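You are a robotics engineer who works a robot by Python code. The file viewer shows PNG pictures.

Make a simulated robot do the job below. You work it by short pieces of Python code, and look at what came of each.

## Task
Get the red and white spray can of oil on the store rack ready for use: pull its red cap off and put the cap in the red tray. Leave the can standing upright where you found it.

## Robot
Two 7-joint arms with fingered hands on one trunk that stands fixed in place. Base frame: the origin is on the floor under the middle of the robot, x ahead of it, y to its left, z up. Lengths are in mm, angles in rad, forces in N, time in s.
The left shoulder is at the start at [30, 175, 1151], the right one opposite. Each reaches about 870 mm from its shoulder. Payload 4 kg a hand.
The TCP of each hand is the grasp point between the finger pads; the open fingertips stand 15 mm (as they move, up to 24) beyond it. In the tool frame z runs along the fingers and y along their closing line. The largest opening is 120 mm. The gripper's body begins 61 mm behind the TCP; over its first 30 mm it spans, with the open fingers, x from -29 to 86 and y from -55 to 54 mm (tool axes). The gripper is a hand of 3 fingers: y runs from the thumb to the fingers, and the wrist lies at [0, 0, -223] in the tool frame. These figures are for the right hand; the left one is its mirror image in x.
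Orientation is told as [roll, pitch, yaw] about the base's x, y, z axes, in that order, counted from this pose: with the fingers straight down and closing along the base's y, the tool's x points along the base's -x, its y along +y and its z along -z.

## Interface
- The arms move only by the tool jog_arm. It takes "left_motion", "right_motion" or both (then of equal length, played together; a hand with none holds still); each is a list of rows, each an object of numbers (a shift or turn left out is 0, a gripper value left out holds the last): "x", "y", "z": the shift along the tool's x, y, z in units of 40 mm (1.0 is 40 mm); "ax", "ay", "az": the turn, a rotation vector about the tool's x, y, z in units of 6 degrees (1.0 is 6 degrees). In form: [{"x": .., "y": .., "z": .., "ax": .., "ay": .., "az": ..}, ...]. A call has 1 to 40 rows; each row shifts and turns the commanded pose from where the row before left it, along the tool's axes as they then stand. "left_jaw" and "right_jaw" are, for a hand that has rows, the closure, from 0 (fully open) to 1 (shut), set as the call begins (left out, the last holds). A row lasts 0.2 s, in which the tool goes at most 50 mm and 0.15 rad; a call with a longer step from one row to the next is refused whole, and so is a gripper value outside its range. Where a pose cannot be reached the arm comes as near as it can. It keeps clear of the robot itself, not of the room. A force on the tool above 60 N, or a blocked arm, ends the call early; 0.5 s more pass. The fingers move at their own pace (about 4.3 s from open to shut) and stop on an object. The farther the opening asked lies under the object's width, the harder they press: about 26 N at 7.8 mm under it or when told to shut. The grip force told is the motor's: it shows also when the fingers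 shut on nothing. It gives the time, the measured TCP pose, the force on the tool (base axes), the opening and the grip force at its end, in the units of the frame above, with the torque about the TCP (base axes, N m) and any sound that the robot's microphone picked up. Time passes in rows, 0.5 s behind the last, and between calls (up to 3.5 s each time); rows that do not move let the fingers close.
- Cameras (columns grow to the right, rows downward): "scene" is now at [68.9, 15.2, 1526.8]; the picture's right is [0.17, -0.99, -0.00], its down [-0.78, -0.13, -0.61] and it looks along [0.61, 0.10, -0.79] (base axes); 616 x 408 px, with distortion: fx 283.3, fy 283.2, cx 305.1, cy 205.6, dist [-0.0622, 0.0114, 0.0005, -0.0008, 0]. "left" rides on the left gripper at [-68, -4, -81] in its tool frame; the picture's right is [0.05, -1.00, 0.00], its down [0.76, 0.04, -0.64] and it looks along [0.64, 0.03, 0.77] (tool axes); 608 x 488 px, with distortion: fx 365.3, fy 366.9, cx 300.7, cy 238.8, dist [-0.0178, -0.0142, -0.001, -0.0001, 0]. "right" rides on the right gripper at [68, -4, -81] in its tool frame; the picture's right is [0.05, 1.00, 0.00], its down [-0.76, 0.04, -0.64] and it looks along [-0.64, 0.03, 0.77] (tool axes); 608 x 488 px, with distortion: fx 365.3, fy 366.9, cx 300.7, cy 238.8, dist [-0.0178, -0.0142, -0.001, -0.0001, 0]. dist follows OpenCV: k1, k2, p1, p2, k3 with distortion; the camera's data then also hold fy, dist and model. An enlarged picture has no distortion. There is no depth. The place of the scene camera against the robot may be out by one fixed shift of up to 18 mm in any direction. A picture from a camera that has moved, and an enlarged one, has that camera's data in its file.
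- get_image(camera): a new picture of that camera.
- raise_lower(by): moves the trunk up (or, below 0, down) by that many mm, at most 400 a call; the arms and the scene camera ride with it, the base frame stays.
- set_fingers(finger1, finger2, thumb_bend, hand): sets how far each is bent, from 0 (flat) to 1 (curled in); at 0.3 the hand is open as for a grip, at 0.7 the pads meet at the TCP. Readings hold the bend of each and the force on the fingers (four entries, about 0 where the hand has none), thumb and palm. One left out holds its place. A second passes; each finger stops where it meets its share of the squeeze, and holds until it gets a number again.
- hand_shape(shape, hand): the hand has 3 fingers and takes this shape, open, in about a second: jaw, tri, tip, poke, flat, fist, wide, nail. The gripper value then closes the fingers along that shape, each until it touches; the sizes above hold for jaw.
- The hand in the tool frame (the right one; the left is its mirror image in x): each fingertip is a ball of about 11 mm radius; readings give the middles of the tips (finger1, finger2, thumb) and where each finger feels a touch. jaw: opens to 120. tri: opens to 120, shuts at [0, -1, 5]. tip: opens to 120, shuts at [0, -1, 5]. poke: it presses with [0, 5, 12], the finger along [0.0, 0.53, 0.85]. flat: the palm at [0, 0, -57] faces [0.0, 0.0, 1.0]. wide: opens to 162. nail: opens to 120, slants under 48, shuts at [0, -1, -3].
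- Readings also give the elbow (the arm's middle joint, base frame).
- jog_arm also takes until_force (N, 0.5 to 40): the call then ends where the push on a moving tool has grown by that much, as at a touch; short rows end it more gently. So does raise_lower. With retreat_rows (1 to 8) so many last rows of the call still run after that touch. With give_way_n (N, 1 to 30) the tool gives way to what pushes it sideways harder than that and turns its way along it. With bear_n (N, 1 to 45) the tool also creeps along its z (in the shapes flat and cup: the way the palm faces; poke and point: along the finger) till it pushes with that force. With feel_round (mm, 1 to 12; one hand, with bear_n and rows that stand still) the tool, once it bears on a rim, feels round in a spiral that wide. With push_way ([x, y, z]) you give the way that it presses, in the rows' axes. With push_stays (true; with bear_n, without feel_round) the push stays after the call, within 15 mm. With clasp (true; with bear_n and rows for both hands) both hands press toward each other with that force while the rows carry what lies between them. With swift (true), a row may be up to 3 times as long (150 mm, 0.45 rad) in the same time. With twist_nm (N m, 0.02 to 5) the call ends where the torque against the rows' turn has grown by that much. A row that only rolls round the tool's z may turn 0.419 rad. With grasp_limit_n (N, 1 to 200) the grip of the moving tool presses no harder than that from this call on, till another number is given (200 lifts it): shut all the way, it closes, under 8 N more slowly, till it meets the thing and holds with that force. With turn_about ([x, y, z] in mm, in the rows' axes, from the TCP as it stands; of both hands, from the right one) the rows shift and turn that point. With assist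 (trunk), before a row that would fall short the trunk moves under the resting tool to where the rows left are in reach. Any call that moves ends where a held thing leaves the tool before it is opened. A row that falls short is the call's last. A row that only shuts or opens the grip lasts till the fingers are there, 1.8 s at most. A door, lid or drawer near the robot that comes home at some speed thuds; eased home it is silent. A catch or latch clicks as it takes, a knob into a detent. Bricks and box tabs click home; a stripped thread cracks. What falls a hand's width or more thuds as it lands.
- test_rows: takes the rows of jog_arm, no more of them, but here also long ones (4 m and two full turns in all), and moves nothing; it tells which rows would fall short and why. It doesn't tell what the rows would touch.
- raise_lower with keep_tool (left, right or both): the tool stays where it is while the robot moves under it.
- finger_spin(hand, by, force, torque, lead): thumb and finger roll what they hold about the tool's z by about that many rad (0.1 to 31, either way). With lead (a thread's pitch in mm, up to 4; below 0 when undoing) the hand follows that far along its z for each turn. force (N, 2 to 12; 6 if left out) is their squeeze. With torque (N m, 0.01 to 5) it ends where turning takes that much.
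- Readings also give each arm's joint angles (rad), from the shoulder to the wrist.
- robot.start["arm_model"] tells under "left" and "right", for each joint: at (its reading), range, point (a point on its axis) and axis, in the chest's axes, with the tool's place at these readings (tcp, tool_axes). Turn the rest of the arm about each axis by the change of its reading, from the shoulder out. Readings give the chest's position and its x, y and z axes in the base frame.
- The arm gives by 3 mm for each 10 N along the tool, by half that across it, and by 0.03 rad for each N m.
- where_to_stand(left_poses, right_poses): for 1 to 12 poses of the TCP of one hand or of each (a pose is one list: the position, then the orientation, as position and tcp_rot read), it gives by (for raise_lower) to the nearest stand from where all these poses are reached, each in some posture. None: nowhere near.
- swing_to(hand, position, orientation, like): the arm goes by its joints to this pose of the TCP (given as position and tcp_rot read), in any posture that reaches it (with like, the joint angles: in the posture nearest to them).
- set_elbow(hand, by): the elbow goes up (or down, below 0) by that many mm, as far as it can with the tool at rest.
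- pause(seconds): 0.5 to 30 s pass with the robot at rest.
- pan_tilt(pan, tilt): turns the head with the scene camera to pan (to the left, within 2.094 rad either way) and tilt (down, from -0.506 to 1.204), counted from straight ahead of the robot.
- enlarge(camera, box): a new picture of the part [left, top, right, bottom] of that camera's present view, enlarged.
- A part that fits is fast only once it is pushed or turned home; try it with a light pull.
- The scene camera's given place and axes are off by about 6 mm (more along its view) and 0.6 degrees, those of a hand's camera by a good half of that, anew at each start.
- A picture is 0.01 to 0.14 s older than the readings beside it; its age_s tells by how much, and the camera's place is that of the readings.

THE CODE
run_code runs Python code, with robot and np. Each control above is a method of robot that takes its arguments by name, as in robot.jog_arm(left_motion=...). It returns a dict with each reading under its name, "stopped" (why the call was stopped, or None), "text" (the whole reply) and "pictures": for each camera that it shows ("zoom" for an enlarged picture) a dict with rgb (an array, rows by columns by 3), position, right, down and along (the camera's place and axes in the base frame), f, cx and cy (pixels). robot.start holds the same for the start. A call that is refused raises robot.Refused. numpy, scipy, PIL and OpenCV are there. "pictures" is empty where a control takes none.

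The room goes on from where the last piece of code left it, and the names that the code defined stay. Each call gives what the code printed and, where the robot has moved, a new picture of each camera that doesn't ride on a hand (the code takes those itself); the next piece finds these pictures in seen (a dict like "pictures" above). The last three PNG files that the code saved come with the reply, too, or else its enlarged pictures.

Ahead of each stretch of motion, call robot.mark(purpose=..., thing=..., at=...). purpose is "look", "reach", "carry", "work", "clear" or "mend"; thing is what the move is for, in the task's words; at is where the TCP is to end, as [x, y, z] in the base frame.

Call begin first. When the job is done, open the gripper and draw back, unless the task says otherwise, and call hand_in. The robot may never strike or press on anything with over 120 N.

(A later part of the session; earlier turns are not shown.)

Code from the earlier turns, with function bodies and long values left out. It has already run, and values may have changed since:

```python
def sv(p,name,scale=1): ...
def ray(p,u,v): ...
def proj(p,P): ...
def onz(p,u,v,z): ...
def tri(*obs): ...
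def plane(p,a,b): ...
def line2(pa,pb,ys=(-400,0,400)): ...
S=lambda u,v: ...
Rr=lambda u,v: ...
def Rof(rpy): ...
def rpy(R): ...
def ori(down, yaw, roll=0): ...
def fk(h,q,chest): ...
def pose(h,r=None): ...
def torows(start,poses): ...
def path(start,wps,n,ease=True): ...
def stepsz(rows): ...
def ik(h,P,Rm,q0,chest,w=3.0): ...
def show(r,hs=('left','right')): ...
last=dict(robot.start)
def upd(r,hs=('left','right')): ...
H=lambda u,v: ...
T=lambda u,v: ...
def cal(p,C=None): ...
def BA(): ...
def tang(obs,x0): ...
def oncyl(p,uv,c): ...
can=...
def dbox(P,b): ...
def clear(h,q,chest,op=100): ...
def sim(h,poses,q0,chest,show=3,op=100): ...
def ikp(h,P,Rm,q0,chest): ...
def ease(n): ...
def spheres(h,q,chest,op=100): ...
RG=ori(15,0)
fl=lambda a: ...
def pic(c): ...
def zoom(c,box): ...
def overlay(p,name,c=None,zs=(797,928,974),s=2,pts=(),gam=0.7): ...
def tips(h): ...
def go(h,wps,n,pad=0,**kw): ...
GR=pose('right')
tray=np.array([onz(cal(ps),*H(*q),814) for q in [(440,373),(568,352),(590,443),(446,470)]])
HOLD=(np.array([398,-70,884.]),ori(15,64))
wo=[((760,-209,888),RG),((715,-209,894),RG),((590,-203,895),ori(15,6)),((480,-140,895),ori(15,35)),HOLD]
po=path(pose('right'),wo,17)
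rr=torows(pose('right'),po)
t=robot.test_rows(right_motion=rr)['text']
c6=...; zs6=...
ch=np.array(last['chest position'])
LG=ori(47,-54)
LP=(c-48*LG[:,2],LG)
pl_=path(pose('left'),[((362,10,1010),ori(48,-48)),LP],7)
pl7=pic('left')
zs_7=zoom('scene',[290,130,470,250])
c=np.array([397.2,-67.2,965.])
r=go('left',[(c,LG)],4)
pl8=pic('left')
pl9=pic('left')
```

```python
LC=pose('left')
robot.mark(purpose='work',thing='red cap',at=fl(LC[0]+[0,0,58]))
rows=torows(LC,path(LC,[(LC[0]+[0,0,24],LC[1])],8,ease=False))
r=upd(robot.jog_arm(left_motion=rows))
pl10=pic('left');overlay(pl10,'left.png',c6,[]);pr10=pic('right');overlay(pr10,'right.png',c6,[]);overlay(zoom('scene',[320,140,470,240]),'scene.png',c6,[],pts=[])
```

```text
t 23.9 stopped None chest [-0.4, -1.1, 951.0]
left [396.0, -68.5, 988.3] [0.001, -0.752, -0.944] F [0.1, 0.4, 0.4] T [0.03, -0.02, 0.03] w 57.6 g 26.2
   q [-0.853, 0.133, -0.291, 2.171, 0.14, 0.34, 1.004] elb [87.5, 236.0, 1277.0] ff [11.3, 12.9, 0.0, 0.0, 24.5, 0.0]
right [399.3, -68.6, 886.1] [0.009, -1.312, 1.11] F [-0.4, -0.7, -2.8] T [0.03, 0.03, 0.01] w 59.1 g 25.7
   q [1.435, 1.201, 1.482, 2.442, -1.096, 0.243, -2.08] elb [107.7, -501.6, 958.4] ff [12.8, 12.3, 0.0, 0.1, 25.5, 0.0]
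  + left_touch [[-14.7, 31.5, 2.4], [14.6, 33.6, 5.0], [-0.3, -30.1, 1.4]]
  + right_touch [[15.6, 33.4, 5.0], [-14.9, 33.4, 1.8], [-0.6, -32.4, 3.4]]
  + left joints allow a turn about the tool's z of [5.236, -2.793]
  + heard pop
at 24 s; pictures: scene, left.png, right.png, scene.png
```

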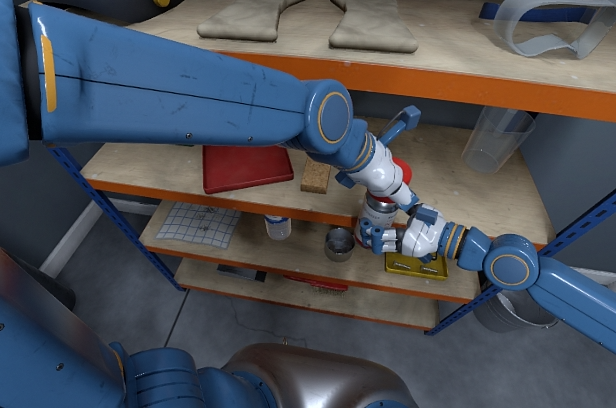

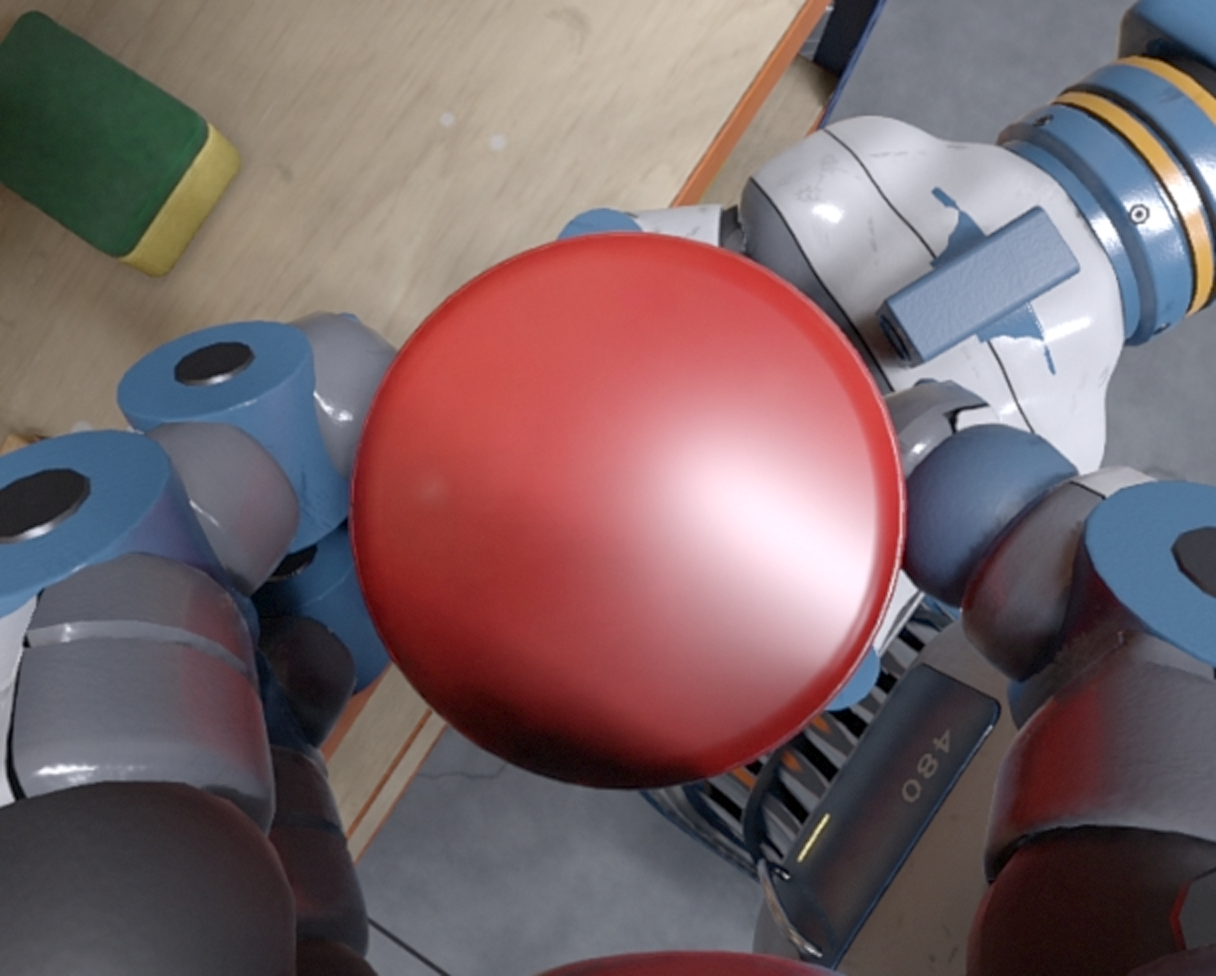

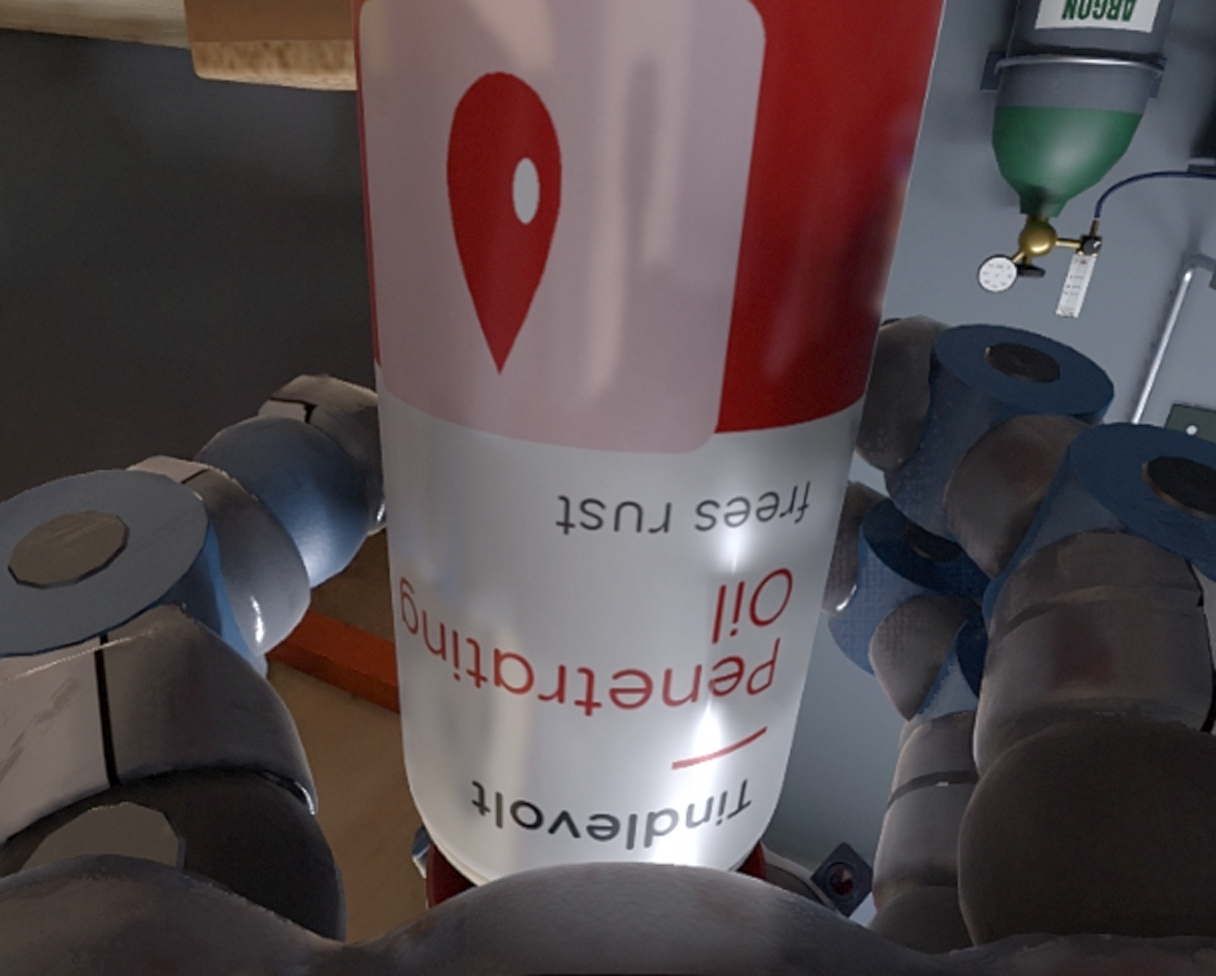

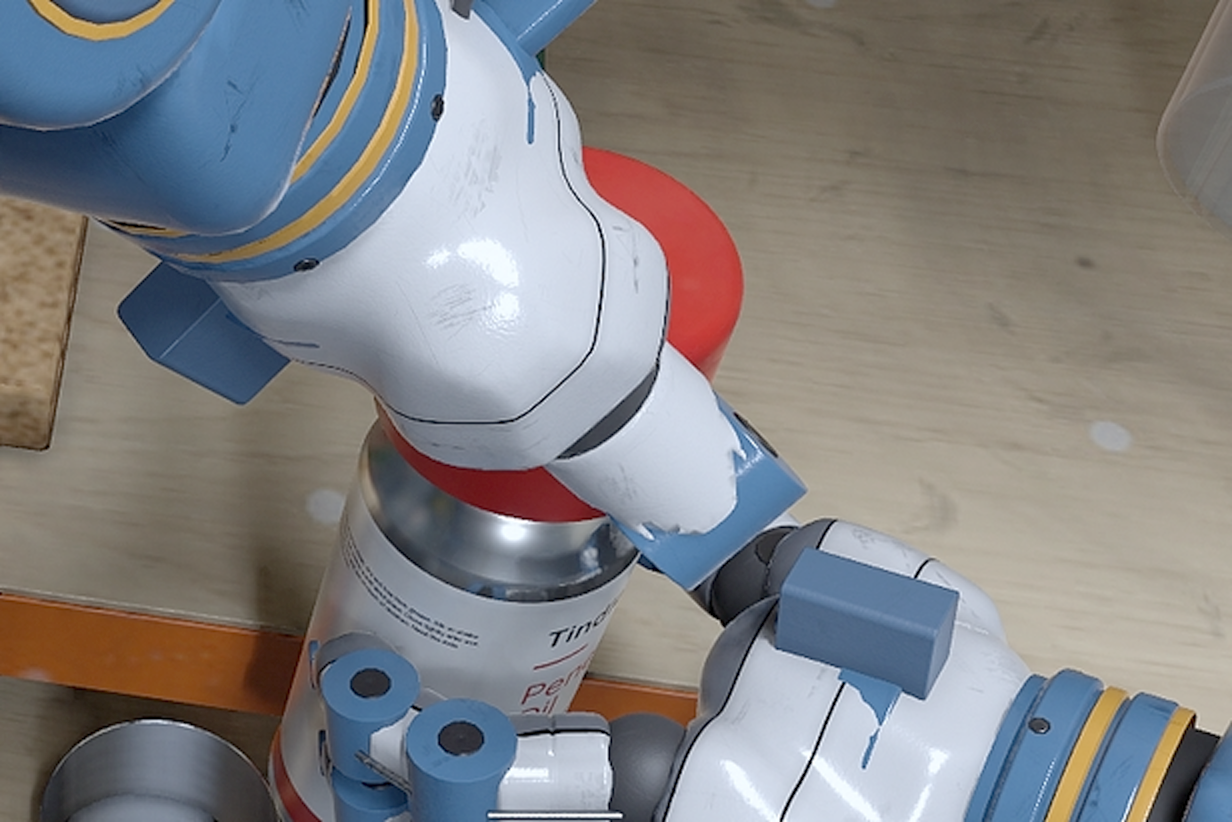

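```python
ch=np.array(last['chest position'])
for y1,y2 in ((-25,-10),(-30,-20)):
    wt=[((396,-68,1012),LG),((393,-45,1024),ori(47,-52)),((392,55,1005),ori(47,-43)),((465,185,915),ori(47,y1)),((555,252,868),ori(47,y2)),((570,262,845),ori(47,y2))]
    pt=path(pose('left'),wt,15)
    q=sim('left',pt+path(pt[-1],[((570,262,825),ori(47,y2))],1),last['left_joint angles'],ch,1,60)
    rows=torows(pose('left'),pt);print(stepsz(rows),robot.test_rows(left_motion=rows)['text'])
```

```text
0 [ 396.  -68. 1000.] [-0.87  0.12 -0.3   2.15  0.11  0.38  1.04] e 0.0 elb [  85.  239. 1275.] {'top': 31, 'shelf': 175, 'sponge': 238, 'cork': 164, 'post': 350, 'jar': 328}
1 [ 396.  -66. 1016.] [-0.89  0.1  -0.31  2.12  0.07  0.43  1.09] e 0.0 elb [  79.  244. 1275.] {'top': 30, 'shelf': 191, 'sponge': 249, 'cork': 176, 'post': 353, 'jar': 333}
2 [ 393.  -36. 1024.] [-0.88  0.02 -0.32  2.15 -0.02  0.46  1.16] e 0.0 elb [  63.  266. 1271.] {'top': 28, 'shelf': 199, 'sponge': 258, 'cork': 175, 'post': 381, 'jar': 361}
3 [ 392.    4. 1018.] [-0.84 -0.06 -0.35  2.21 -0.08  0.46  1.19] e 0.0 elb [  47.  288. 1266.] {'top': 34, 'shelf': 194, 'sponge': 262, 'cork': 165, 'post': 419, 'jar': 395}
4 [ 392.   44. 1008.] [-0.78 -0.13 -0.38  2.27 -0.13  0.45  1.2 ] e 0.0 elb [  31.  305. 1259.] {'top': 38, 'shelf': 185, 'sponge': 267, 'cork': 157, 'post': 456, 'jar': 426}
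5 [395.  78. 996.] [-0.73 -0.18 -0.41  2.31 -0.17  0.42  1.2 ] e 0.0 elb [  20.  314. 1255.] {'top': 36, 'shelf': 172, 'sponge': 272, 'cork': 146, 'post': 487, 'jar': 447}
6 [407. 110. 976.] [-0.7  -0.16 -0.5   2.33 -0.15  0.36  1.14] e 0.0 elb [  23.  315. 1255.] {'top': 25, 'shelf': 151, 'sponge': 271, 'cork': 130, 'post': 515, 'jar': 461}
7 [427. 139. 952.] [-0.72 -0.11 -0.64  2.33 -0.03  0.27  0.99] e 0.1 elb [  38.  308. 1258.] {'top': 20, 'shelf': 126, 'sponge': 264, 'cork': 117, 'post': 542, 'jar': 472}
8 [449. 167. 929.] [-0.68 -0.01 -0.72  2.31  0.35  0.21  0.6 ] e 0.2 elb [  63.  291. 1263.] {'top': 33, 'shelf': 102, 'sponge': 249, 'cork': 93, 'post': 567, 'jar': 482}
9 [472. 192. 910.] [-0.45  0.08 -0.58  2.27  0.75  0.18  0.22] e 0.3 elb [  90.  280. 1263.] {'top': 51, 'shelf': 84, 'sponge': 241, 'cork': 76, 'post': 592, 'jar': 493}
10 [502. 217. 896.] [-0.27  0.17 -0.45  2.2   0.96  0.13  0.08] e 0.2 elb [ 119.  276. 1257.] {'top': 55, 'shelf': 70, 'sponge': 236, 'cork': 77, 'post': 614, 'jar': 502}
11 [534. 238. 882.] [-0.13  0.27 -0.33  2.1   1.06  0.08  0.04] e 0.1 elb [ 150.  277. 1246.] {'top': 38, 'shelf': 56, 'sponge': 235, 'cork': 88, 'post': 632, 'jar': 510}
12 [555. 252. 868.] [ 0.    0.33 -0.21  2.03  1.11  0.06 -0.01] e 0.1 elb [ 171.  286. 1233.] {'top': 32, 'shelf': 42, 'sponge': 238, 'cork': 96, 'post': 644, 'jar': 518}
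13 [565. 259. 854.] [ 0.16  0.38 -0.06  2.    1.11  0.02 -0.05] e 0.1 elb [ 183.  301. 1220.] {'top': 34, 'shelf': 27, 'sponge': 240, 'cork': 101, 'post': 652, 'jar': 522}
14 [570. 262. 845.] [ 0.25  0.41  0.04  1.98  1.1  -0.   -0.06] e 0.1 elb [ 189.  311. 1212.] {'top': 36, 'shelf': 18, 'sponge': 241, 'cork': 103, 'post': 655, 'jar': 524}
15 [570. 262. 825.] [ 0.45  0.46  0.26  1.99  0.97 -0.09 -0.  ] e 0.1 elb [ 194.  337. 1193.] {'top': 48, 'shelf': -1, 'sponge': 241, 'cork': 101, 'post': 655, 'jar': 524}
(np.float64(42.6), np.float64(0.109)) every row is in reach
left fingertips at the last pose, as now bent (base frame): [[593.0, 298.0, 852.0], [572.0, 305.0, 832.0], [567.0, 223.0, 843.0]]
0 [ 396.  -68. 1000.] [-0.87  0.12 -0.3   2.15  0.11  0.38  1.04] e 0.0 elb [  85.  239. 1275.] {'top': 31, 'shelf': 175, 'sponge': 238, 'cork': 164, 'post': 350, 'jar': 328}
1 [ 396.  -66. 1016.] [-0.89  0.1  -0.31  2.12  0.07  0.43  1.09] e 0.0 elb [  79.  244. 1275.] {'top': 30, 'shelf': 191, 'sponge': 249, 'cork': 176, 'post': 353, 'jar': 333}
2 [ 393.  -36. 1024.] [-0.88  0.02 -0.32  2.15 -0.02  0.46  1.16] e 0.0 elb [  63.  266. 1271.] {'top': 28, 'shelf': 199, 'sponge': 258, 'cork': 175, 'post': 381, 'jar': 361}
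3 [ 392.    4. 1018.] [-0.83 -0.06 -0.35  2.21 -0.08  0.46  1.19] e 0.0 elb [  47.  288. 1266.] {'top': 34, 'shelf': 194, 'sponge': 263, 'cork': 165, 'post': 419, 'jar': 395}
4 [ 392.   44. 1008.] [-0.78 -0.13 -0.38  2.27 -0.13  0.45  1.2 ] e 0.0 elb [  31.  305. 1259.] {'top': 38, 'shelf': 185, 'sponge': 267, 'cork': 157, 'post': 456, 'jar': 426}
5 [395.  78. 996.] [-0.74 -0.17 -0.43  2.31 -0.15  0.42  1.18] e 0.0 elb [  20.  315. 1255.] {'top': 36, 'shelf': 172, 'sponge': 272, 'cork': 146, 'post': 487, 'jar': 447}
6 [407. 110. 976.] [-0.73 -0.16 -0.54  2.33 -0.1   0.37  1.07] e 0.0 elb [  24.  316. 1254.] {'top': 25, 'shelf': 151, 'sponge': 270, 'cork': 129, 'post': 516, 'jar': 462}
7 [427. 139. 952.] [-0.78 -0.1  -0.72  2.32  0.08  0.3   0.83] e 0.1 elb [  41.  309. 1257.] {'top': 20, 'shelf': 126, 'sponge': 265, 'cork': 116, 'post': 543, 'jar': 474}
8 [449. 167. 929.] [-0.7   0.01 -0.77  2.29  0.52  0.27  0.36] e 0.2 elb [  67.  289. 1263.] {'top': 33, 'shelf': 102, 'sponge': 252, 'cork': 94, 'post': 569, 'jar': 485}
9 [472. 192. 910.] [-0.52  0.11 -0.7   2.24  0.86  0.29  0.02] e 0.1 elb [  95.  276. 1263.] {'top': 51, 'shelf': 84, 'sponge': 245, 'cork': 78, 'post': 593, 'jar': 496}
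10 [502. 217. 896.] [-0.4   0.21 -0.64  2.15  1.05  0.3  -0.12] e 0.1 elb [ 127.  267. 1258.] {'top': 49, 'shelf': 70, 'sponge': 240, 'cork': 78, 'post': 616, 'jar': 505}
11 [534. 238. 882.] [-0.3   0.31 -0.6   2.05  1.17  0.32 -0.18] e 0.0 elb [ 160.  261. 1247.] {'top': 33, 'shelf': 56, 'sponge': 238, 'cork': 89, 'post': 638, 'jar': 513}
12 [555. 252. 868.] [-0.23  0.39 -0.57  1.98  1.24  0.34 -0.23] e 0.0 elb [ 184.  260. 1235.] {'top': 27, 'shelf': 42, 'sponge': 241, 'cork': 97, 'post': 652, 'jar': 521}
13 [565. 259. 854.] [-0.18  0.44 -0.54  1.94  1.3   0.36 -0.3 ] e 0.0 elb [ 200.  262. 1225.] {'top': 27, 'shelf': 27, 'sponge': 243, 'cork': 102, 'post': 659, 'jar': 525}
14 [570. 262. 845.] [-0.15  0.47 -0.53  1.92  1.34  0.37 -0.34] e 0.0 elb [ 208.  263. 1220.] {'top': 29, 'shelf': 18, 'sponge': 244, 'cork': 105, 'post': 663, 'jar': 527}
15 [570. 262. 825.] [-0.1   0.5  -0.49  1.93  1.47  0.36 -0.48] e 0.0 elb [ 219.  267. 1211.] {'top': 37, 'shelf': -1, 'sponge': 243, 'cork': 105, 'post': 663, 'jar': 527}
(np.float64(42.6), np.float64(0.073)) every row is in reach
left fingertips at the last pose, as now bent (base frame): [[598.0, 293.0, 853.0], [579.0, 304.0, 832.0], [560.0, 224.0, 844.0]]
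at 24 s; pictures: scene
```

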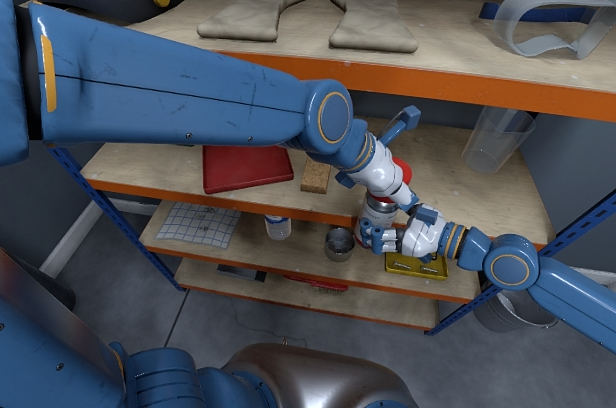

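```python
LT=ori(47,-17)
wt=[((396,-68,1012),LG),((391,-45,1023),ori(47,-52)),((385,55,995),ori(47,-43)),((450,180,908),ori(47,-28)),((542,254,866),LT),((560,267,840),LT)]
pt=path(pose('left'),wt,15)
q=sim('left',pt,last['left_joint angles'],ch,2,60)
robot.mark(purpose='carry',thing='red cap',at=[560,267,826])
go('left',wt,15)
pl11=pic('left');overlay(pl11,'left.png',c6,[],pts=tray);ps11=pic('scene');overlay(ps11,'scene.png',c6,[],pts=tray);overlay(zoom('scene',[330,160,480,260]),'z1.png',c6,[],pts=[])
```

```text
0 [ 396.  -68. 1000.] [-0.87  0.12 -0.3   2.15  0.11  0.38  1.04] e 0.0 elb [  85.  239. 1275.] {'top': 31, 'shelf': 175, 'sponge': 238, 'cork': 164, 'post': 350, 'jar': 328}
2 [ 390.  -36. 1023.] [-0.88  0.01 -0.32  2.16 -0.03  0.45  1.17] e 0.0 elb [  62.  268. 1271.] {'top': 30, 'shelf': 198, 'sponge': 259, 'cork': 175, 'post': 382, 'jar': 363}
4 [ 385.   43. 1000.] [-0.78 -0.14 -0.37  2.31 -0.15  0.42  1.21] e 0.0 elb [  28.  307. 1258.] {'top': 45, 'shelf': 178, 'sponge': 266, 'cork': 153, 'post': 456, 'jar': 429}
6 [399. 108. 963.] [-0.72 -0.17 -0.52  2.38 -0.14  0.31  1.11] e 0.0 elb [  22.  316. 1254.] {'top': 36, 'shelf': 139, 'sponge': 268, 'cork': 122, 'post': 515, 'jar': 464}
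8 [439. 167. 917.] [-0.75 -0.01 -0.82  2.35  0.54  0.2   0.37] e 0.4 elb [  63.  292. 1262.] {'top': 46, 'shelf': 91, 'sponge': 253, 'cork': 90, 'post': 568, 'jar': 488}
10 [492. 219. 889.] [-0.42  0.19 -0.66  2.21  1.19  0.23 -0.22] e 0.1 elb [ 121.  268. 1259.] {'top': 63, 'shelf': 63, 'sponge': 242, 'cork': 75, 'post': 617, 'jar': 508}
12 [544. 256. 864.] [-0.27  0.37 -0.61  2.03  1.37  0.3  -0.34] e 0.0 elb [ 178.  258. 1239.] {'top': 39, 'shelf': 37, 'sponge': 246, 'cork': 100, 'post': 654, 'jar': 526}
14 [560. 267. 840.] [-0.19  0.46 -0.58  1.98  1.49  0.34 -0.45] e 0.0 elb [ 204.  259. 1223.] {'top': 39, 'shelf': 13, 'sponge': 250, 'cork': 109, 'post': 665, 'jar': 533}
step (np.float64(42.5), np.float64(0.08))
t 27.6 stopped None chest [-0.3, -1.0, 950.5]
left [562.5, 267.7, 840.1] [-0.002, -0.748, -0.298] F [0.2, -0.2, -0.6] T [-0.02, 0.01, -0.03] w 57.1 g 25.8
   q [-0.419, 0.56, -0.89, 1.972, 1.576, 0.506, -0.45] elb [223.0, 218.7, 1222.4] ff [11.5, 13.4, 0.1, 0.0, 25.0, 0.1]
  + left_touch [[-14.4, 31.6, 3.5], [14.7, 34.5, 4.5], [-0.2, -30.2, 2.2]]
  + right_touch [[15.2, 33.1, 5.5], [-15.3, 33.2, 1.7], [0.3, -31.1, 3.3]]
  + left joints allow a turn about the tool's z of [2.443, -3.491]
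at 28 s; pictures: scene, left.png, scene.png, z1.png
```

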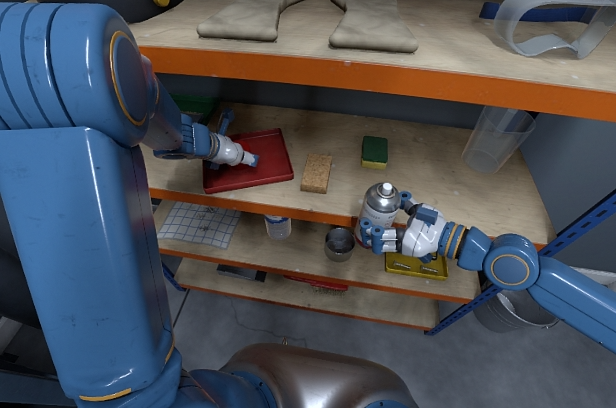

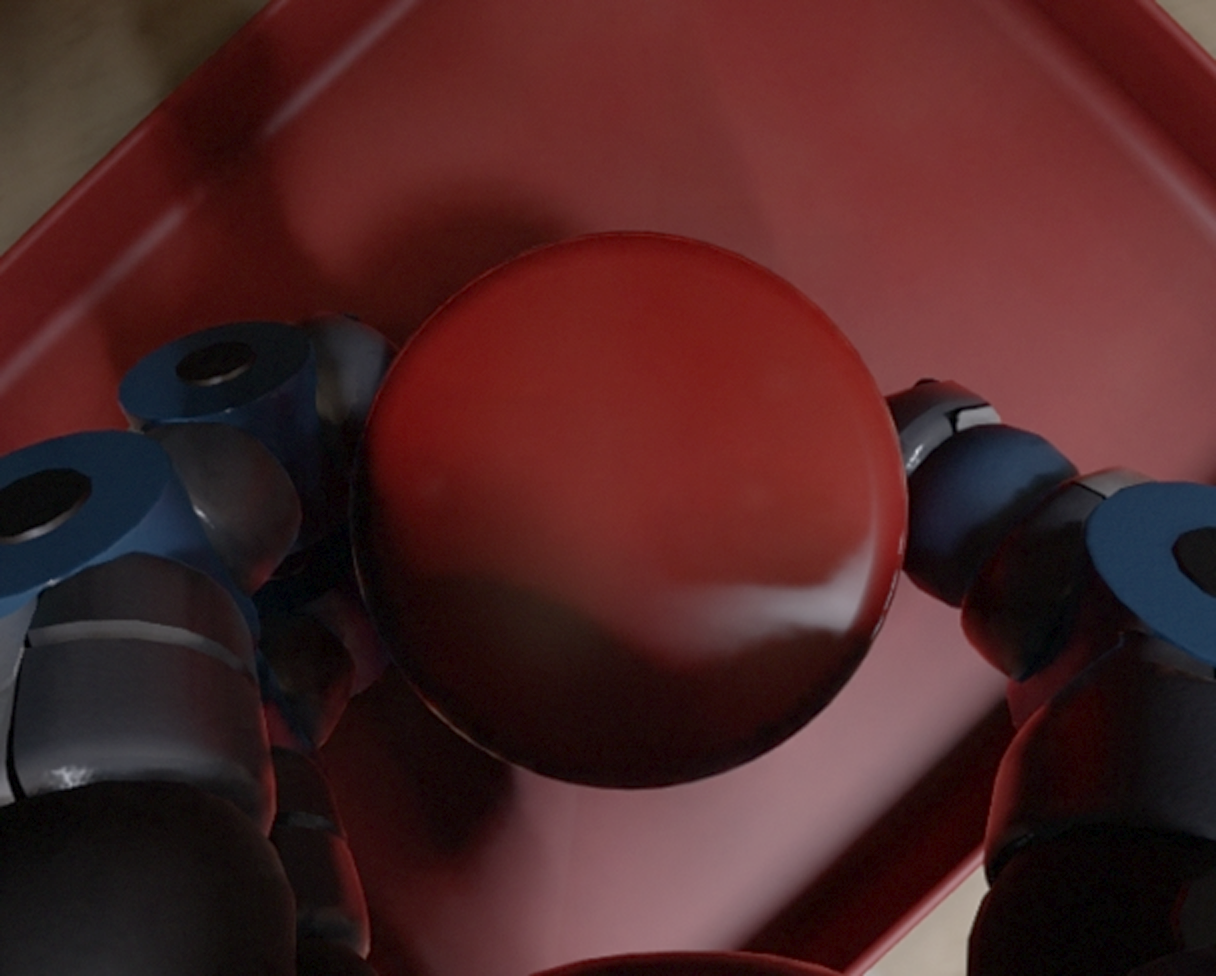

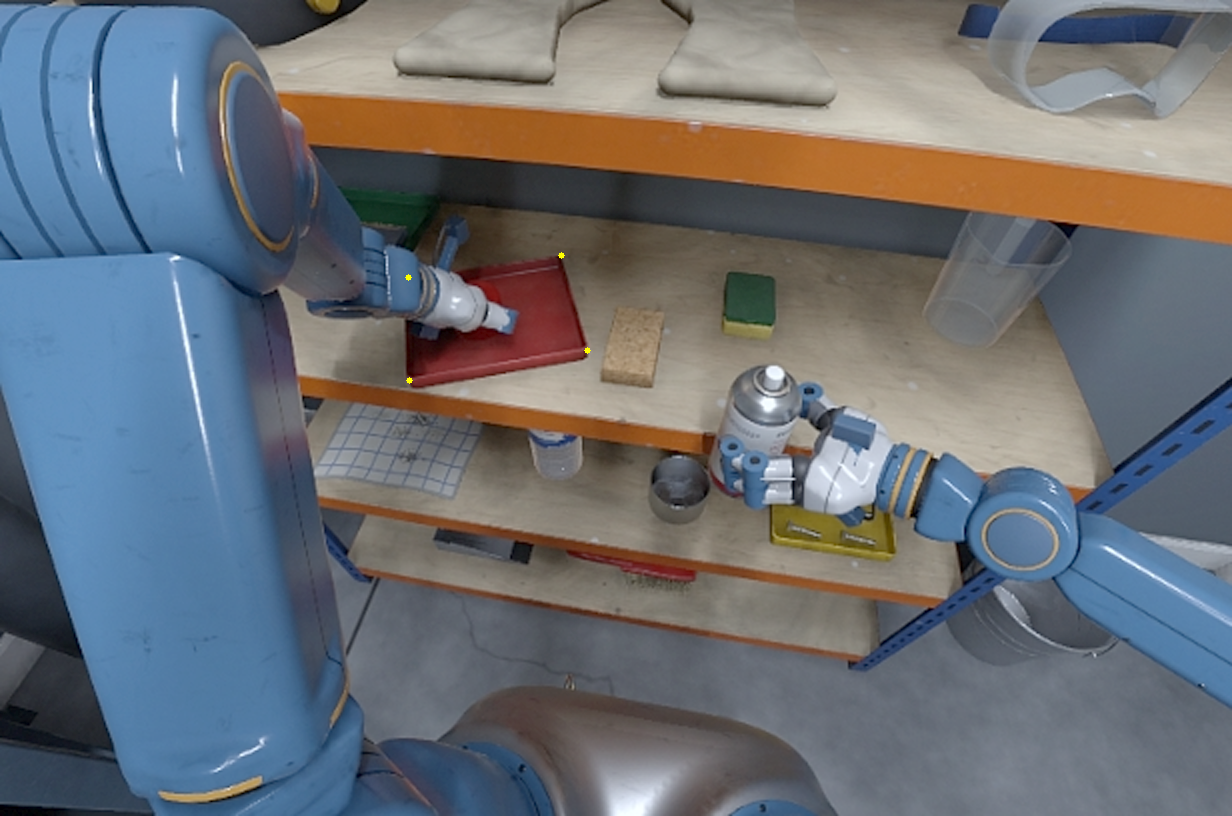

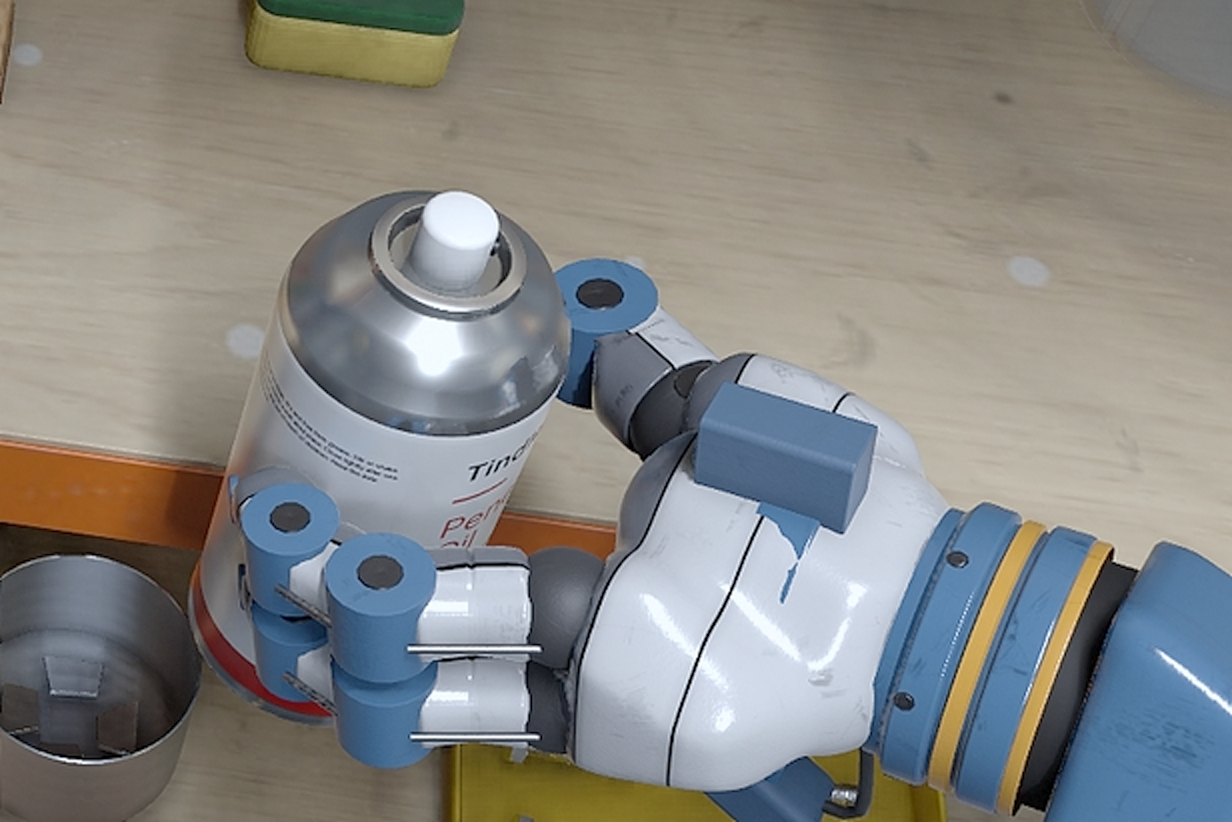

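```python
st=pose('left')
robot.mark(purpose='carry',thing='red cap',at=[562,267,826])
rows=torows(st,path(st,[(st[0]+[0,0,-22],st[1])],9,ease=False))
r=upd(robot.jog_arm(left_motion=rows,until_force=2.0),('left',));print(tips('left'))
overlay(zoom('scene',[190,110,310,190]),'z1.png',c6,[],pts=[])
```

```text
t 29.5 stopped stopped in row 7 (left hand): the force on the tool changed by as much as was asked; the commanded pose now lies on the row's line, as far along as the tool got chest [-0.4, -1.1, 950.5]
left [561.1, 268.4, 829.2] [0.002, -0.749, -0.299] F [0.6, -0.2, 1.4] T [0.05, -0.03, 0.02] w 57.5 g 26.1
   q [-0.393, 0.583, -0.869, 1.977, 1.644, 0.51, -0.518] elb [228.1, 216.5, 1218.9] ff [12.6, 14.7, 0.0, 0.0, 26.0, 0.0]
  + left_touch [[-12.1, 31.8, 2.5], [16.5, 34.1, 5.2], [-0.4, -30.4, 1.6]]
  + right_touch [[15.5, 32.6, 5.4], [-14.1, 33.0, 1.5], [0.8, -31.6, 3.5]]
  + left joints allow a turn about the tool's z of [2.443, -3.491]
  + stopped in row 7 (left hand) the force on the tool changed by as much as was asked; the commanded pose now lies on the row's line, as far along as the tool got
[[585.758 301.411 835.756]
 [565.199 311.2   815.637]
 [551.983 230.302 826.648]]
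at 30 s; pictures: scene, z1.png
```

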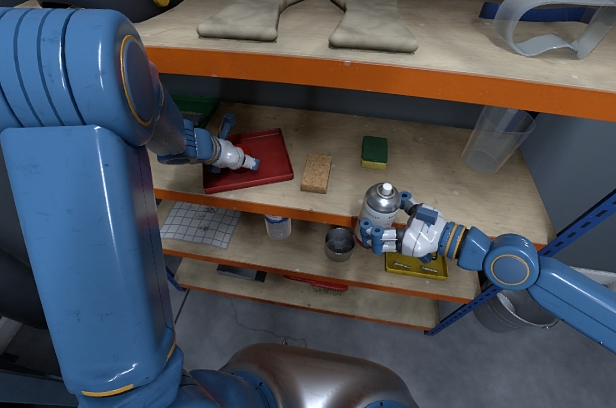

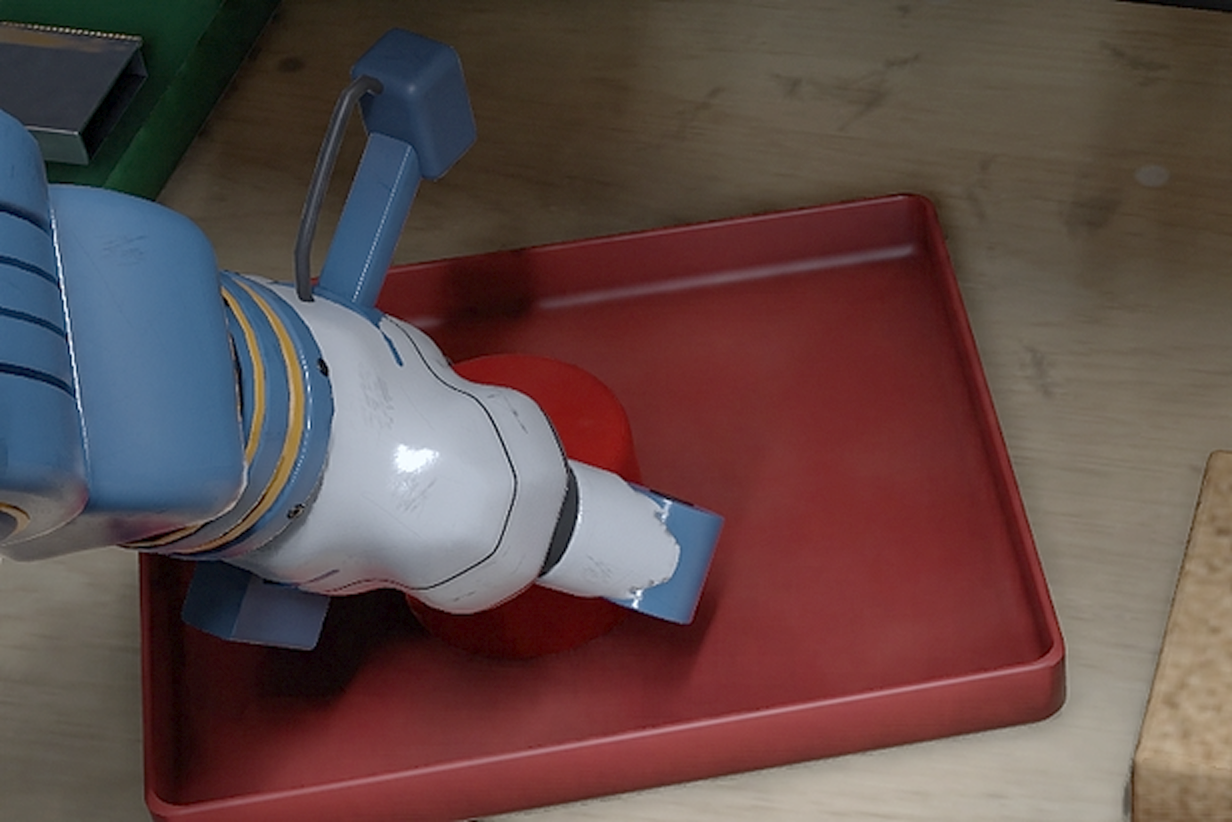

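```python
robot.mark(purpose='clear',thing='red cap',at=[430,295,900])
upd(robot.jog_arm(left_motion=[dict(x=0.0)],left_jaw=0.28),('left',))
if last['left_gripper_width']>78:
    st=pose('left')
    go('left',[(st[0]-55*st[1][:,2],LT),((430,295,900),LT)],7)
overlay(zoom('scene',[190,110,310,190]),'z1.png',c6,[],pts=[]);overlay(pic('left'),'left.png',c6,[])
ch=np.array(last['chest position'])
wb=[((480,-140,896),ori(15,35)),((590,-203,896),ori(15,6)),((715,-209,893),RG),((766,-209,884),RG)]
pb=path(pose('right'),wb,17)
q=sim('right',pb,last['right_joint angles'],ch,1,62)
rr=torows(pose('right'),pb);print(stepsz(rr),robot.test_rows(right_motion=rr)['text'])
```

```text
t 31.2 stopped None chest [-0.4, -1.0, 950.5]
left [561.1, 267.0, 828.7] [0.002, -0.749, -0.299] F [-0.4, 1.0, 0.8] T [0.09, -0.06, 0.01] w 87.3 g 0.0
   q [-0.393, 0.583, -0.869, 1.981, 1.646, 0.51, -0.522] elb [228.1, 216.5, 1218.9] ff [0.1, 0.8, 0.1, 0.0, 0.0, 0.0]
  + left_mean force [0.0, -0.1, 0.63]
  + left_touch [None, [20.8, 58.7, 16.8], None]
  + right_mean force [-0.2, 0.14, -2.99]
  + right_touch [[15.0, 33.0, 4.7], [-13.6, 33.1, 2.8], [-0.3, -31.3, 2.4]]
  + left joints allow a turn about the tool's z of [2.443, -3.491]
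step (np.float64(31.8), np.float64(0.001))
t 33.1 stopped None chest [-0.3, -1.1, 950.5]
left [429.7, 294.0, 899.6] [-0.001, -0.753, -0.294] F [0.3, -0.2, 0.4] T [-0.02, 0.01, 0.0] w 85.9 g 0.1
   q [-0.716, -0.093, -1.1, 2.321, 0.62, 0.213, 0.169] elb [38.2, 321.2, 1250.3] ff [0.0, 0.0, 0.0, 0.0, 0.0, 0.1]
  + right_touch [[14.8, 33.2, 4.9], [-13.8, 33.2, 2.5], [-0.1, -32.3, 2.9]]
  + left joints allow a turn about the tool's z of [4.887, -2.967]
0 [403. -73. 887.] [ 1.43  1.16  1.47  2.44 -1.1   0.2  -2.05] e 0.0 elb [ 107. -501.  969.] {'top': 153, 'shelf': 74, 'sponge': 173, 'cork': 128, 'post': 168, 'jar': 272}
1 [411. -81. 889.] [ 1.44  1.08  1.44  2.45 -1.11  0.11 -2.02] e 0.0 elb [ 104. -499.  995.] {'top': 150, 'shelf': 73, 'sponge': 167, 'cork': 136, 'post': 170, 'jar': 263}
2 [423. -93. 891.] [ 1.43  0.94  1.38  2.46 -1.06 -0.05 -2.  ] e 0.0 elb [ 103. -491. 1038.] {'top': 145, 'shelf': 71, 'sponge': 158, 'cork': 134, 'post': 172, 'jar': 250}
3 [ 440. -109.  893.] [ 1.39  0.8   1.29  2.46 -0.94 -0.22 -2.03] e 0.0 elb [ 106. -474. 1083.] {'top': 138, 'shelf': 67, 'sponge': 149, 'cork': 132, 'post': 175, 'jar': 232}
4 [ 459. -124.  895.] [ 1.34  0.69  1.21  2.45 -0.81 -0.36 -2.07] e 0.0 elb [ 113. -457. 1113.] {'top': 132, 'shelf': 62, 'sponge': 141, 'cork': 132, 'post': 175, 'jar': 214}
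5 [ 478. -139.  896.] [ 1.26  0.62  1.13  2.44 -0.67 -0.47 -2.12] e 0.0 elb [ 124. -441. 1133.] {'top': 126, 'shelf': 55, 'sponge': 135, 'cork': 137, 'post': 174, 'jar': 194}
6 [ 499. -155.  896.] [ 1.16  0.58  1.04  2.43 -0.51 -0.57 -2.18] e 0.0 elb [ 136. -427. 1145.] {'top': 122, 'shelf': 47, 'sponge': 134, 'cork': 146, 'post': 172, 'jar': 168}
7 [ 521. -172.  896.] [ 1.06  0.56  0.95  2.4  -0.33 -0.67 -2.25] e 0.0 elb [ 150. -415. 1152.] {'top': 120, 'shelf': 40, 'sponge': 113, 'cork': 161, 'post': 168, 'jar': 142}
8 [ 545. -188.  896.] [ 0.95  0.57  0.89  2.35 -0.17 -0.75 -2.31] e 0.0 elb [ 167. -405. 1152.] {'top': 119, 'shelf': 35, 'sponge': 94, 'cork': 175, 'post': 160, 'jar': 115}
9 [ 571. -199.  896.] [ 0.86  0.6   0.83  2.28 -0.03 -0.8  -2.37] e 0.0 elb [ 185. -397. 1148.] {'top': 110, 'shelf': 34, 'sponge': 81, 'cork': 186, 'post': 149, 'jar': 91}
10 [ 601. -204.  896.] [ 0.78  0.65  0.79  2.18  0.06 -0.81 -2.42] e 0.0 elb [ 204. -390. 1139.] {'top': 90, 'shelf': 34, 'sponge': 72, 'cork': 188, 'post': 136, 'jar': 70}
11 [ 636. -207.  896.] [ 0.7   0.7   0.75  2.05  0.13 -0.8  -2.48] e 0.0 elb [ 226. -381. 1128.] {'top': 69, 'shelf': 34, 'sponge': 72, 'cork': 188, 'post': 121, 'jar': 52}
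12 [ 674. -208.  895.] [ 0.62  0.77  0.72  1.9   0.19 -0.76 -2.53] e 0.0 elb [ 248. -370. 1114.] {'top': 50, 'shelf': 33, 'sponge': 72, 'cork': 188, 'post': 108, 'jar': 41}
13 [ 712. -209.  893.] [ 0.55  0.84  0.68  1.74  0.23 -0.7  -2.58] e 0.0 elb [ 269. -357. 1098.] {'top': 36, 'shelf': 32, 'sponge': 72, 'cork': 193, 'post': 100, 'jar': 32}
14 [ 739. -209.  890.] [ 0.5   0.9   0.66  1.61  0.25 -0.64 -2.61] e 0.0 elb [ 284. -347. 1085.] {'top': 30, 'shelf': 28, 'sponge': 72, 'cork': 199, 'post': 96, 'jar': 29}
15 [ 757. -209.  886.] [ 0.47  0.94  0.64  1.52  0.26 -0.6  -2.63] e 0.0 elb [ 294. -340. 1074.] {'top': 28, 'shelf': 24, 'sponge': 69, 'cork': 205, 'post': 96, 'jar': 30}
16 [ 766. -209.  884.] [ 0.46  0.97  0.63  1.47  0.26 -0.58 -2.64] e 0.0 elb [ 299. -335. 1069.] {'top': 29, 'shelf': 22, 'sponge': 67, 'cork': 208, 'post': 97, 'jar': 32}
(np.float64(38.5), np.float64(0.131)) every row is in reach
right fingertips at the last pose, as now bent (base frame): [[766.0, -169.0, 868.0], [774.0, -169.0, 898.0], [768.0, -250.0, 884.0]]
at 33 s; pictures: scene, z1.png, left.png
```

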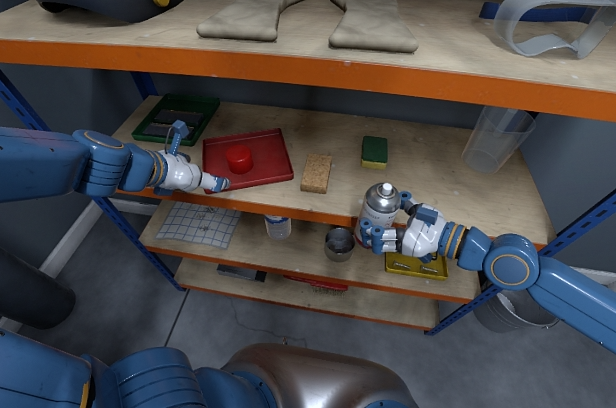

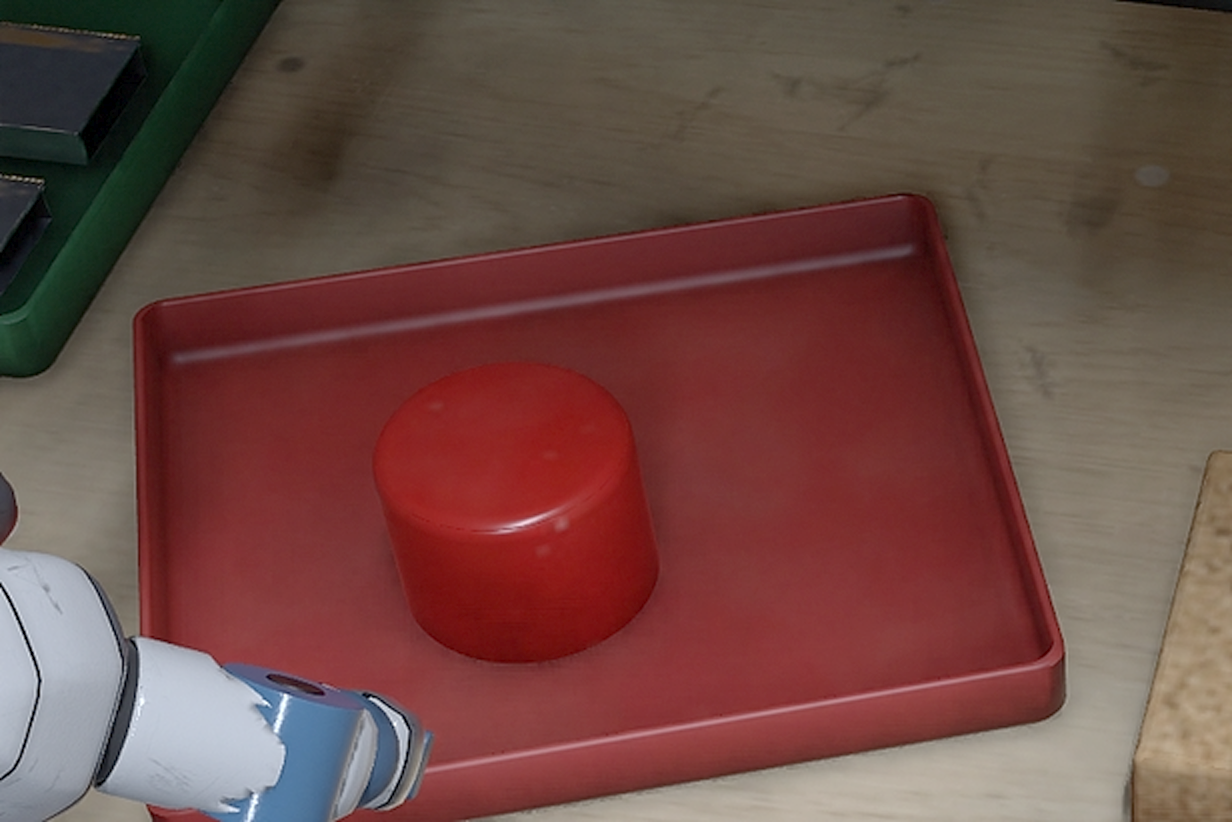

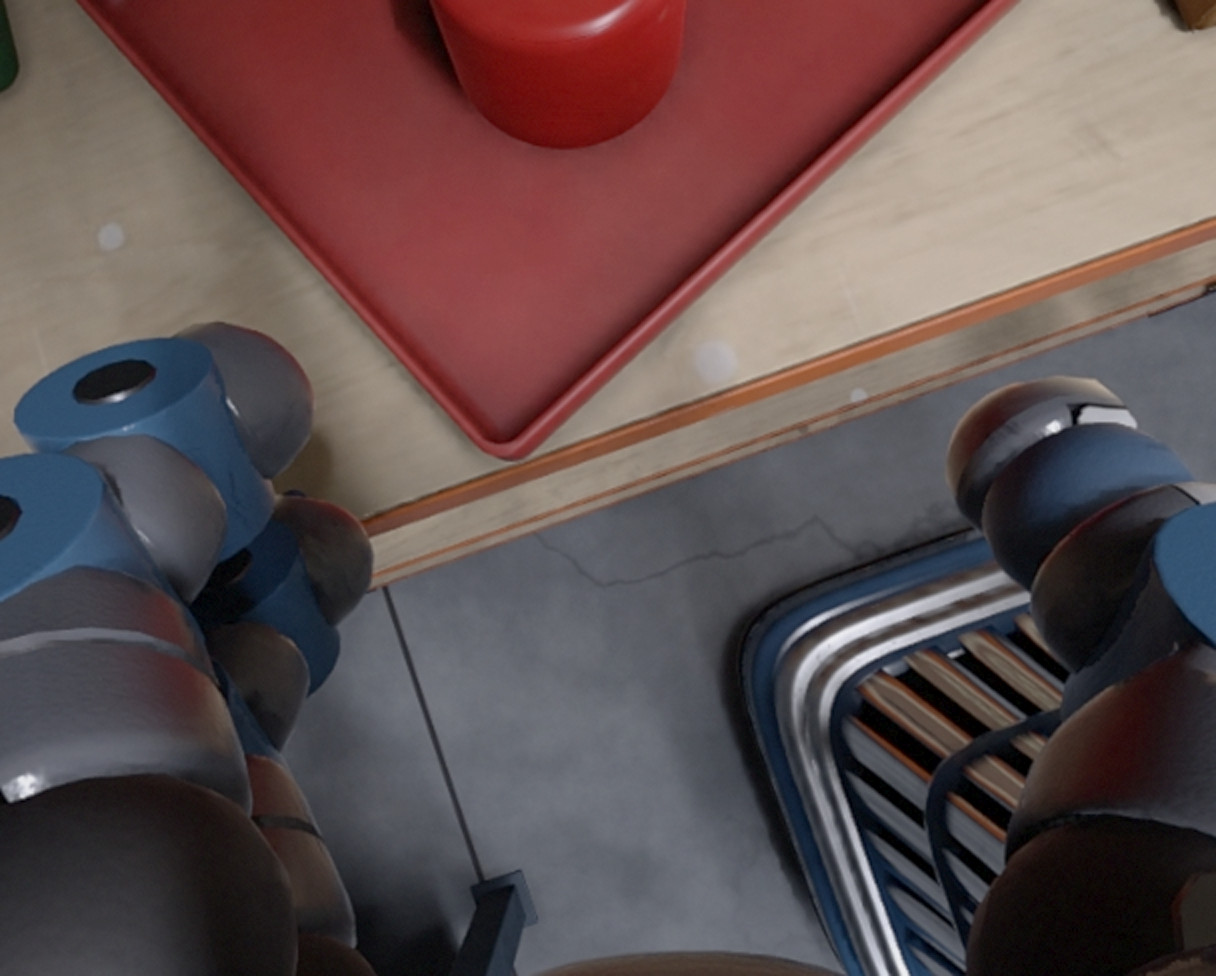

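```python
robot.mark(purpose='carry',thing='spray can of oil',at=fl(GR[0]))
r=upd(robot.jog_arm(right_motion=rr[:11]),('right',))
if r['stopped'] is None and last['right_elbow'][2]<1160 and -430<last['right_elbow'][1]<-350 and last['right_joint angles'][6]>-2.7:
    go('right',[((715,-209,893),RG),((766.3,-209,883),RG)],7)
    print(clear('right',last['right_joint angles'],np.array(last['chest position']),62))
overlay(pic('right'),'right.png');overlay(zoom('scene',[370,70,550,190]),'scene.png')
```

```text
t 35.9 stopped None chest [-0.3, -1.0, 950.7]
right [601.7, -202.2, 895.6] [0.01, -1.311, 0.074] F [-0.1, 0.9, -4.0] T [-0.01, 0.0, 0.01] w 58.9 g 25.8
   q [0.742, 0.628, 0.745, 2.182, 0.035, -0.817, -2.374] elb [207.8, -382.7, 1146.6] ff [12.7, 12.7, 0.0, 0.1, 25.7, 0.0]
  + right_touch [[14.9, 32.5, 5.2], [-15.9, 33.2, 2.6], [0.8, -33.1, 3.5]]
  + right joints allow a turn about the tool's z of [6.283, -3.316]
step (np.float64(33.2), np.float64(0.029))
t 38.4 stopped None chest [-0.2, -1.0, 951.1]
right [764.9, -210.7, 884.2] [0.001, -1.31, 0.004] F [0.1, 0.1, -2.5] T [0.0, -0.04, -0.04] w 58.9 g 26.2
   q [0.443, 0.946, 0.59, 1.484, 0.236, -0.571, -2.583] elb [294.7, -331.9, 1074.8] ff [13.1, 12.7, 0.0, 0.0, 26.2, 0.0]
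  + right_touch [[14.9, 33.0, 4.7], [-15.3, 33.3, 1.2], [0.6, -33.2, 3.0]]
  + right joints allow a turn about the tool's z of [6.283, -3.491]
{'top': 26, 'shelf': 22, 'sponge': 69, 'cork': 210, 'post': 98, 'jar': 29}
at 38 s; pictures: scene, right.png, scene.png
```

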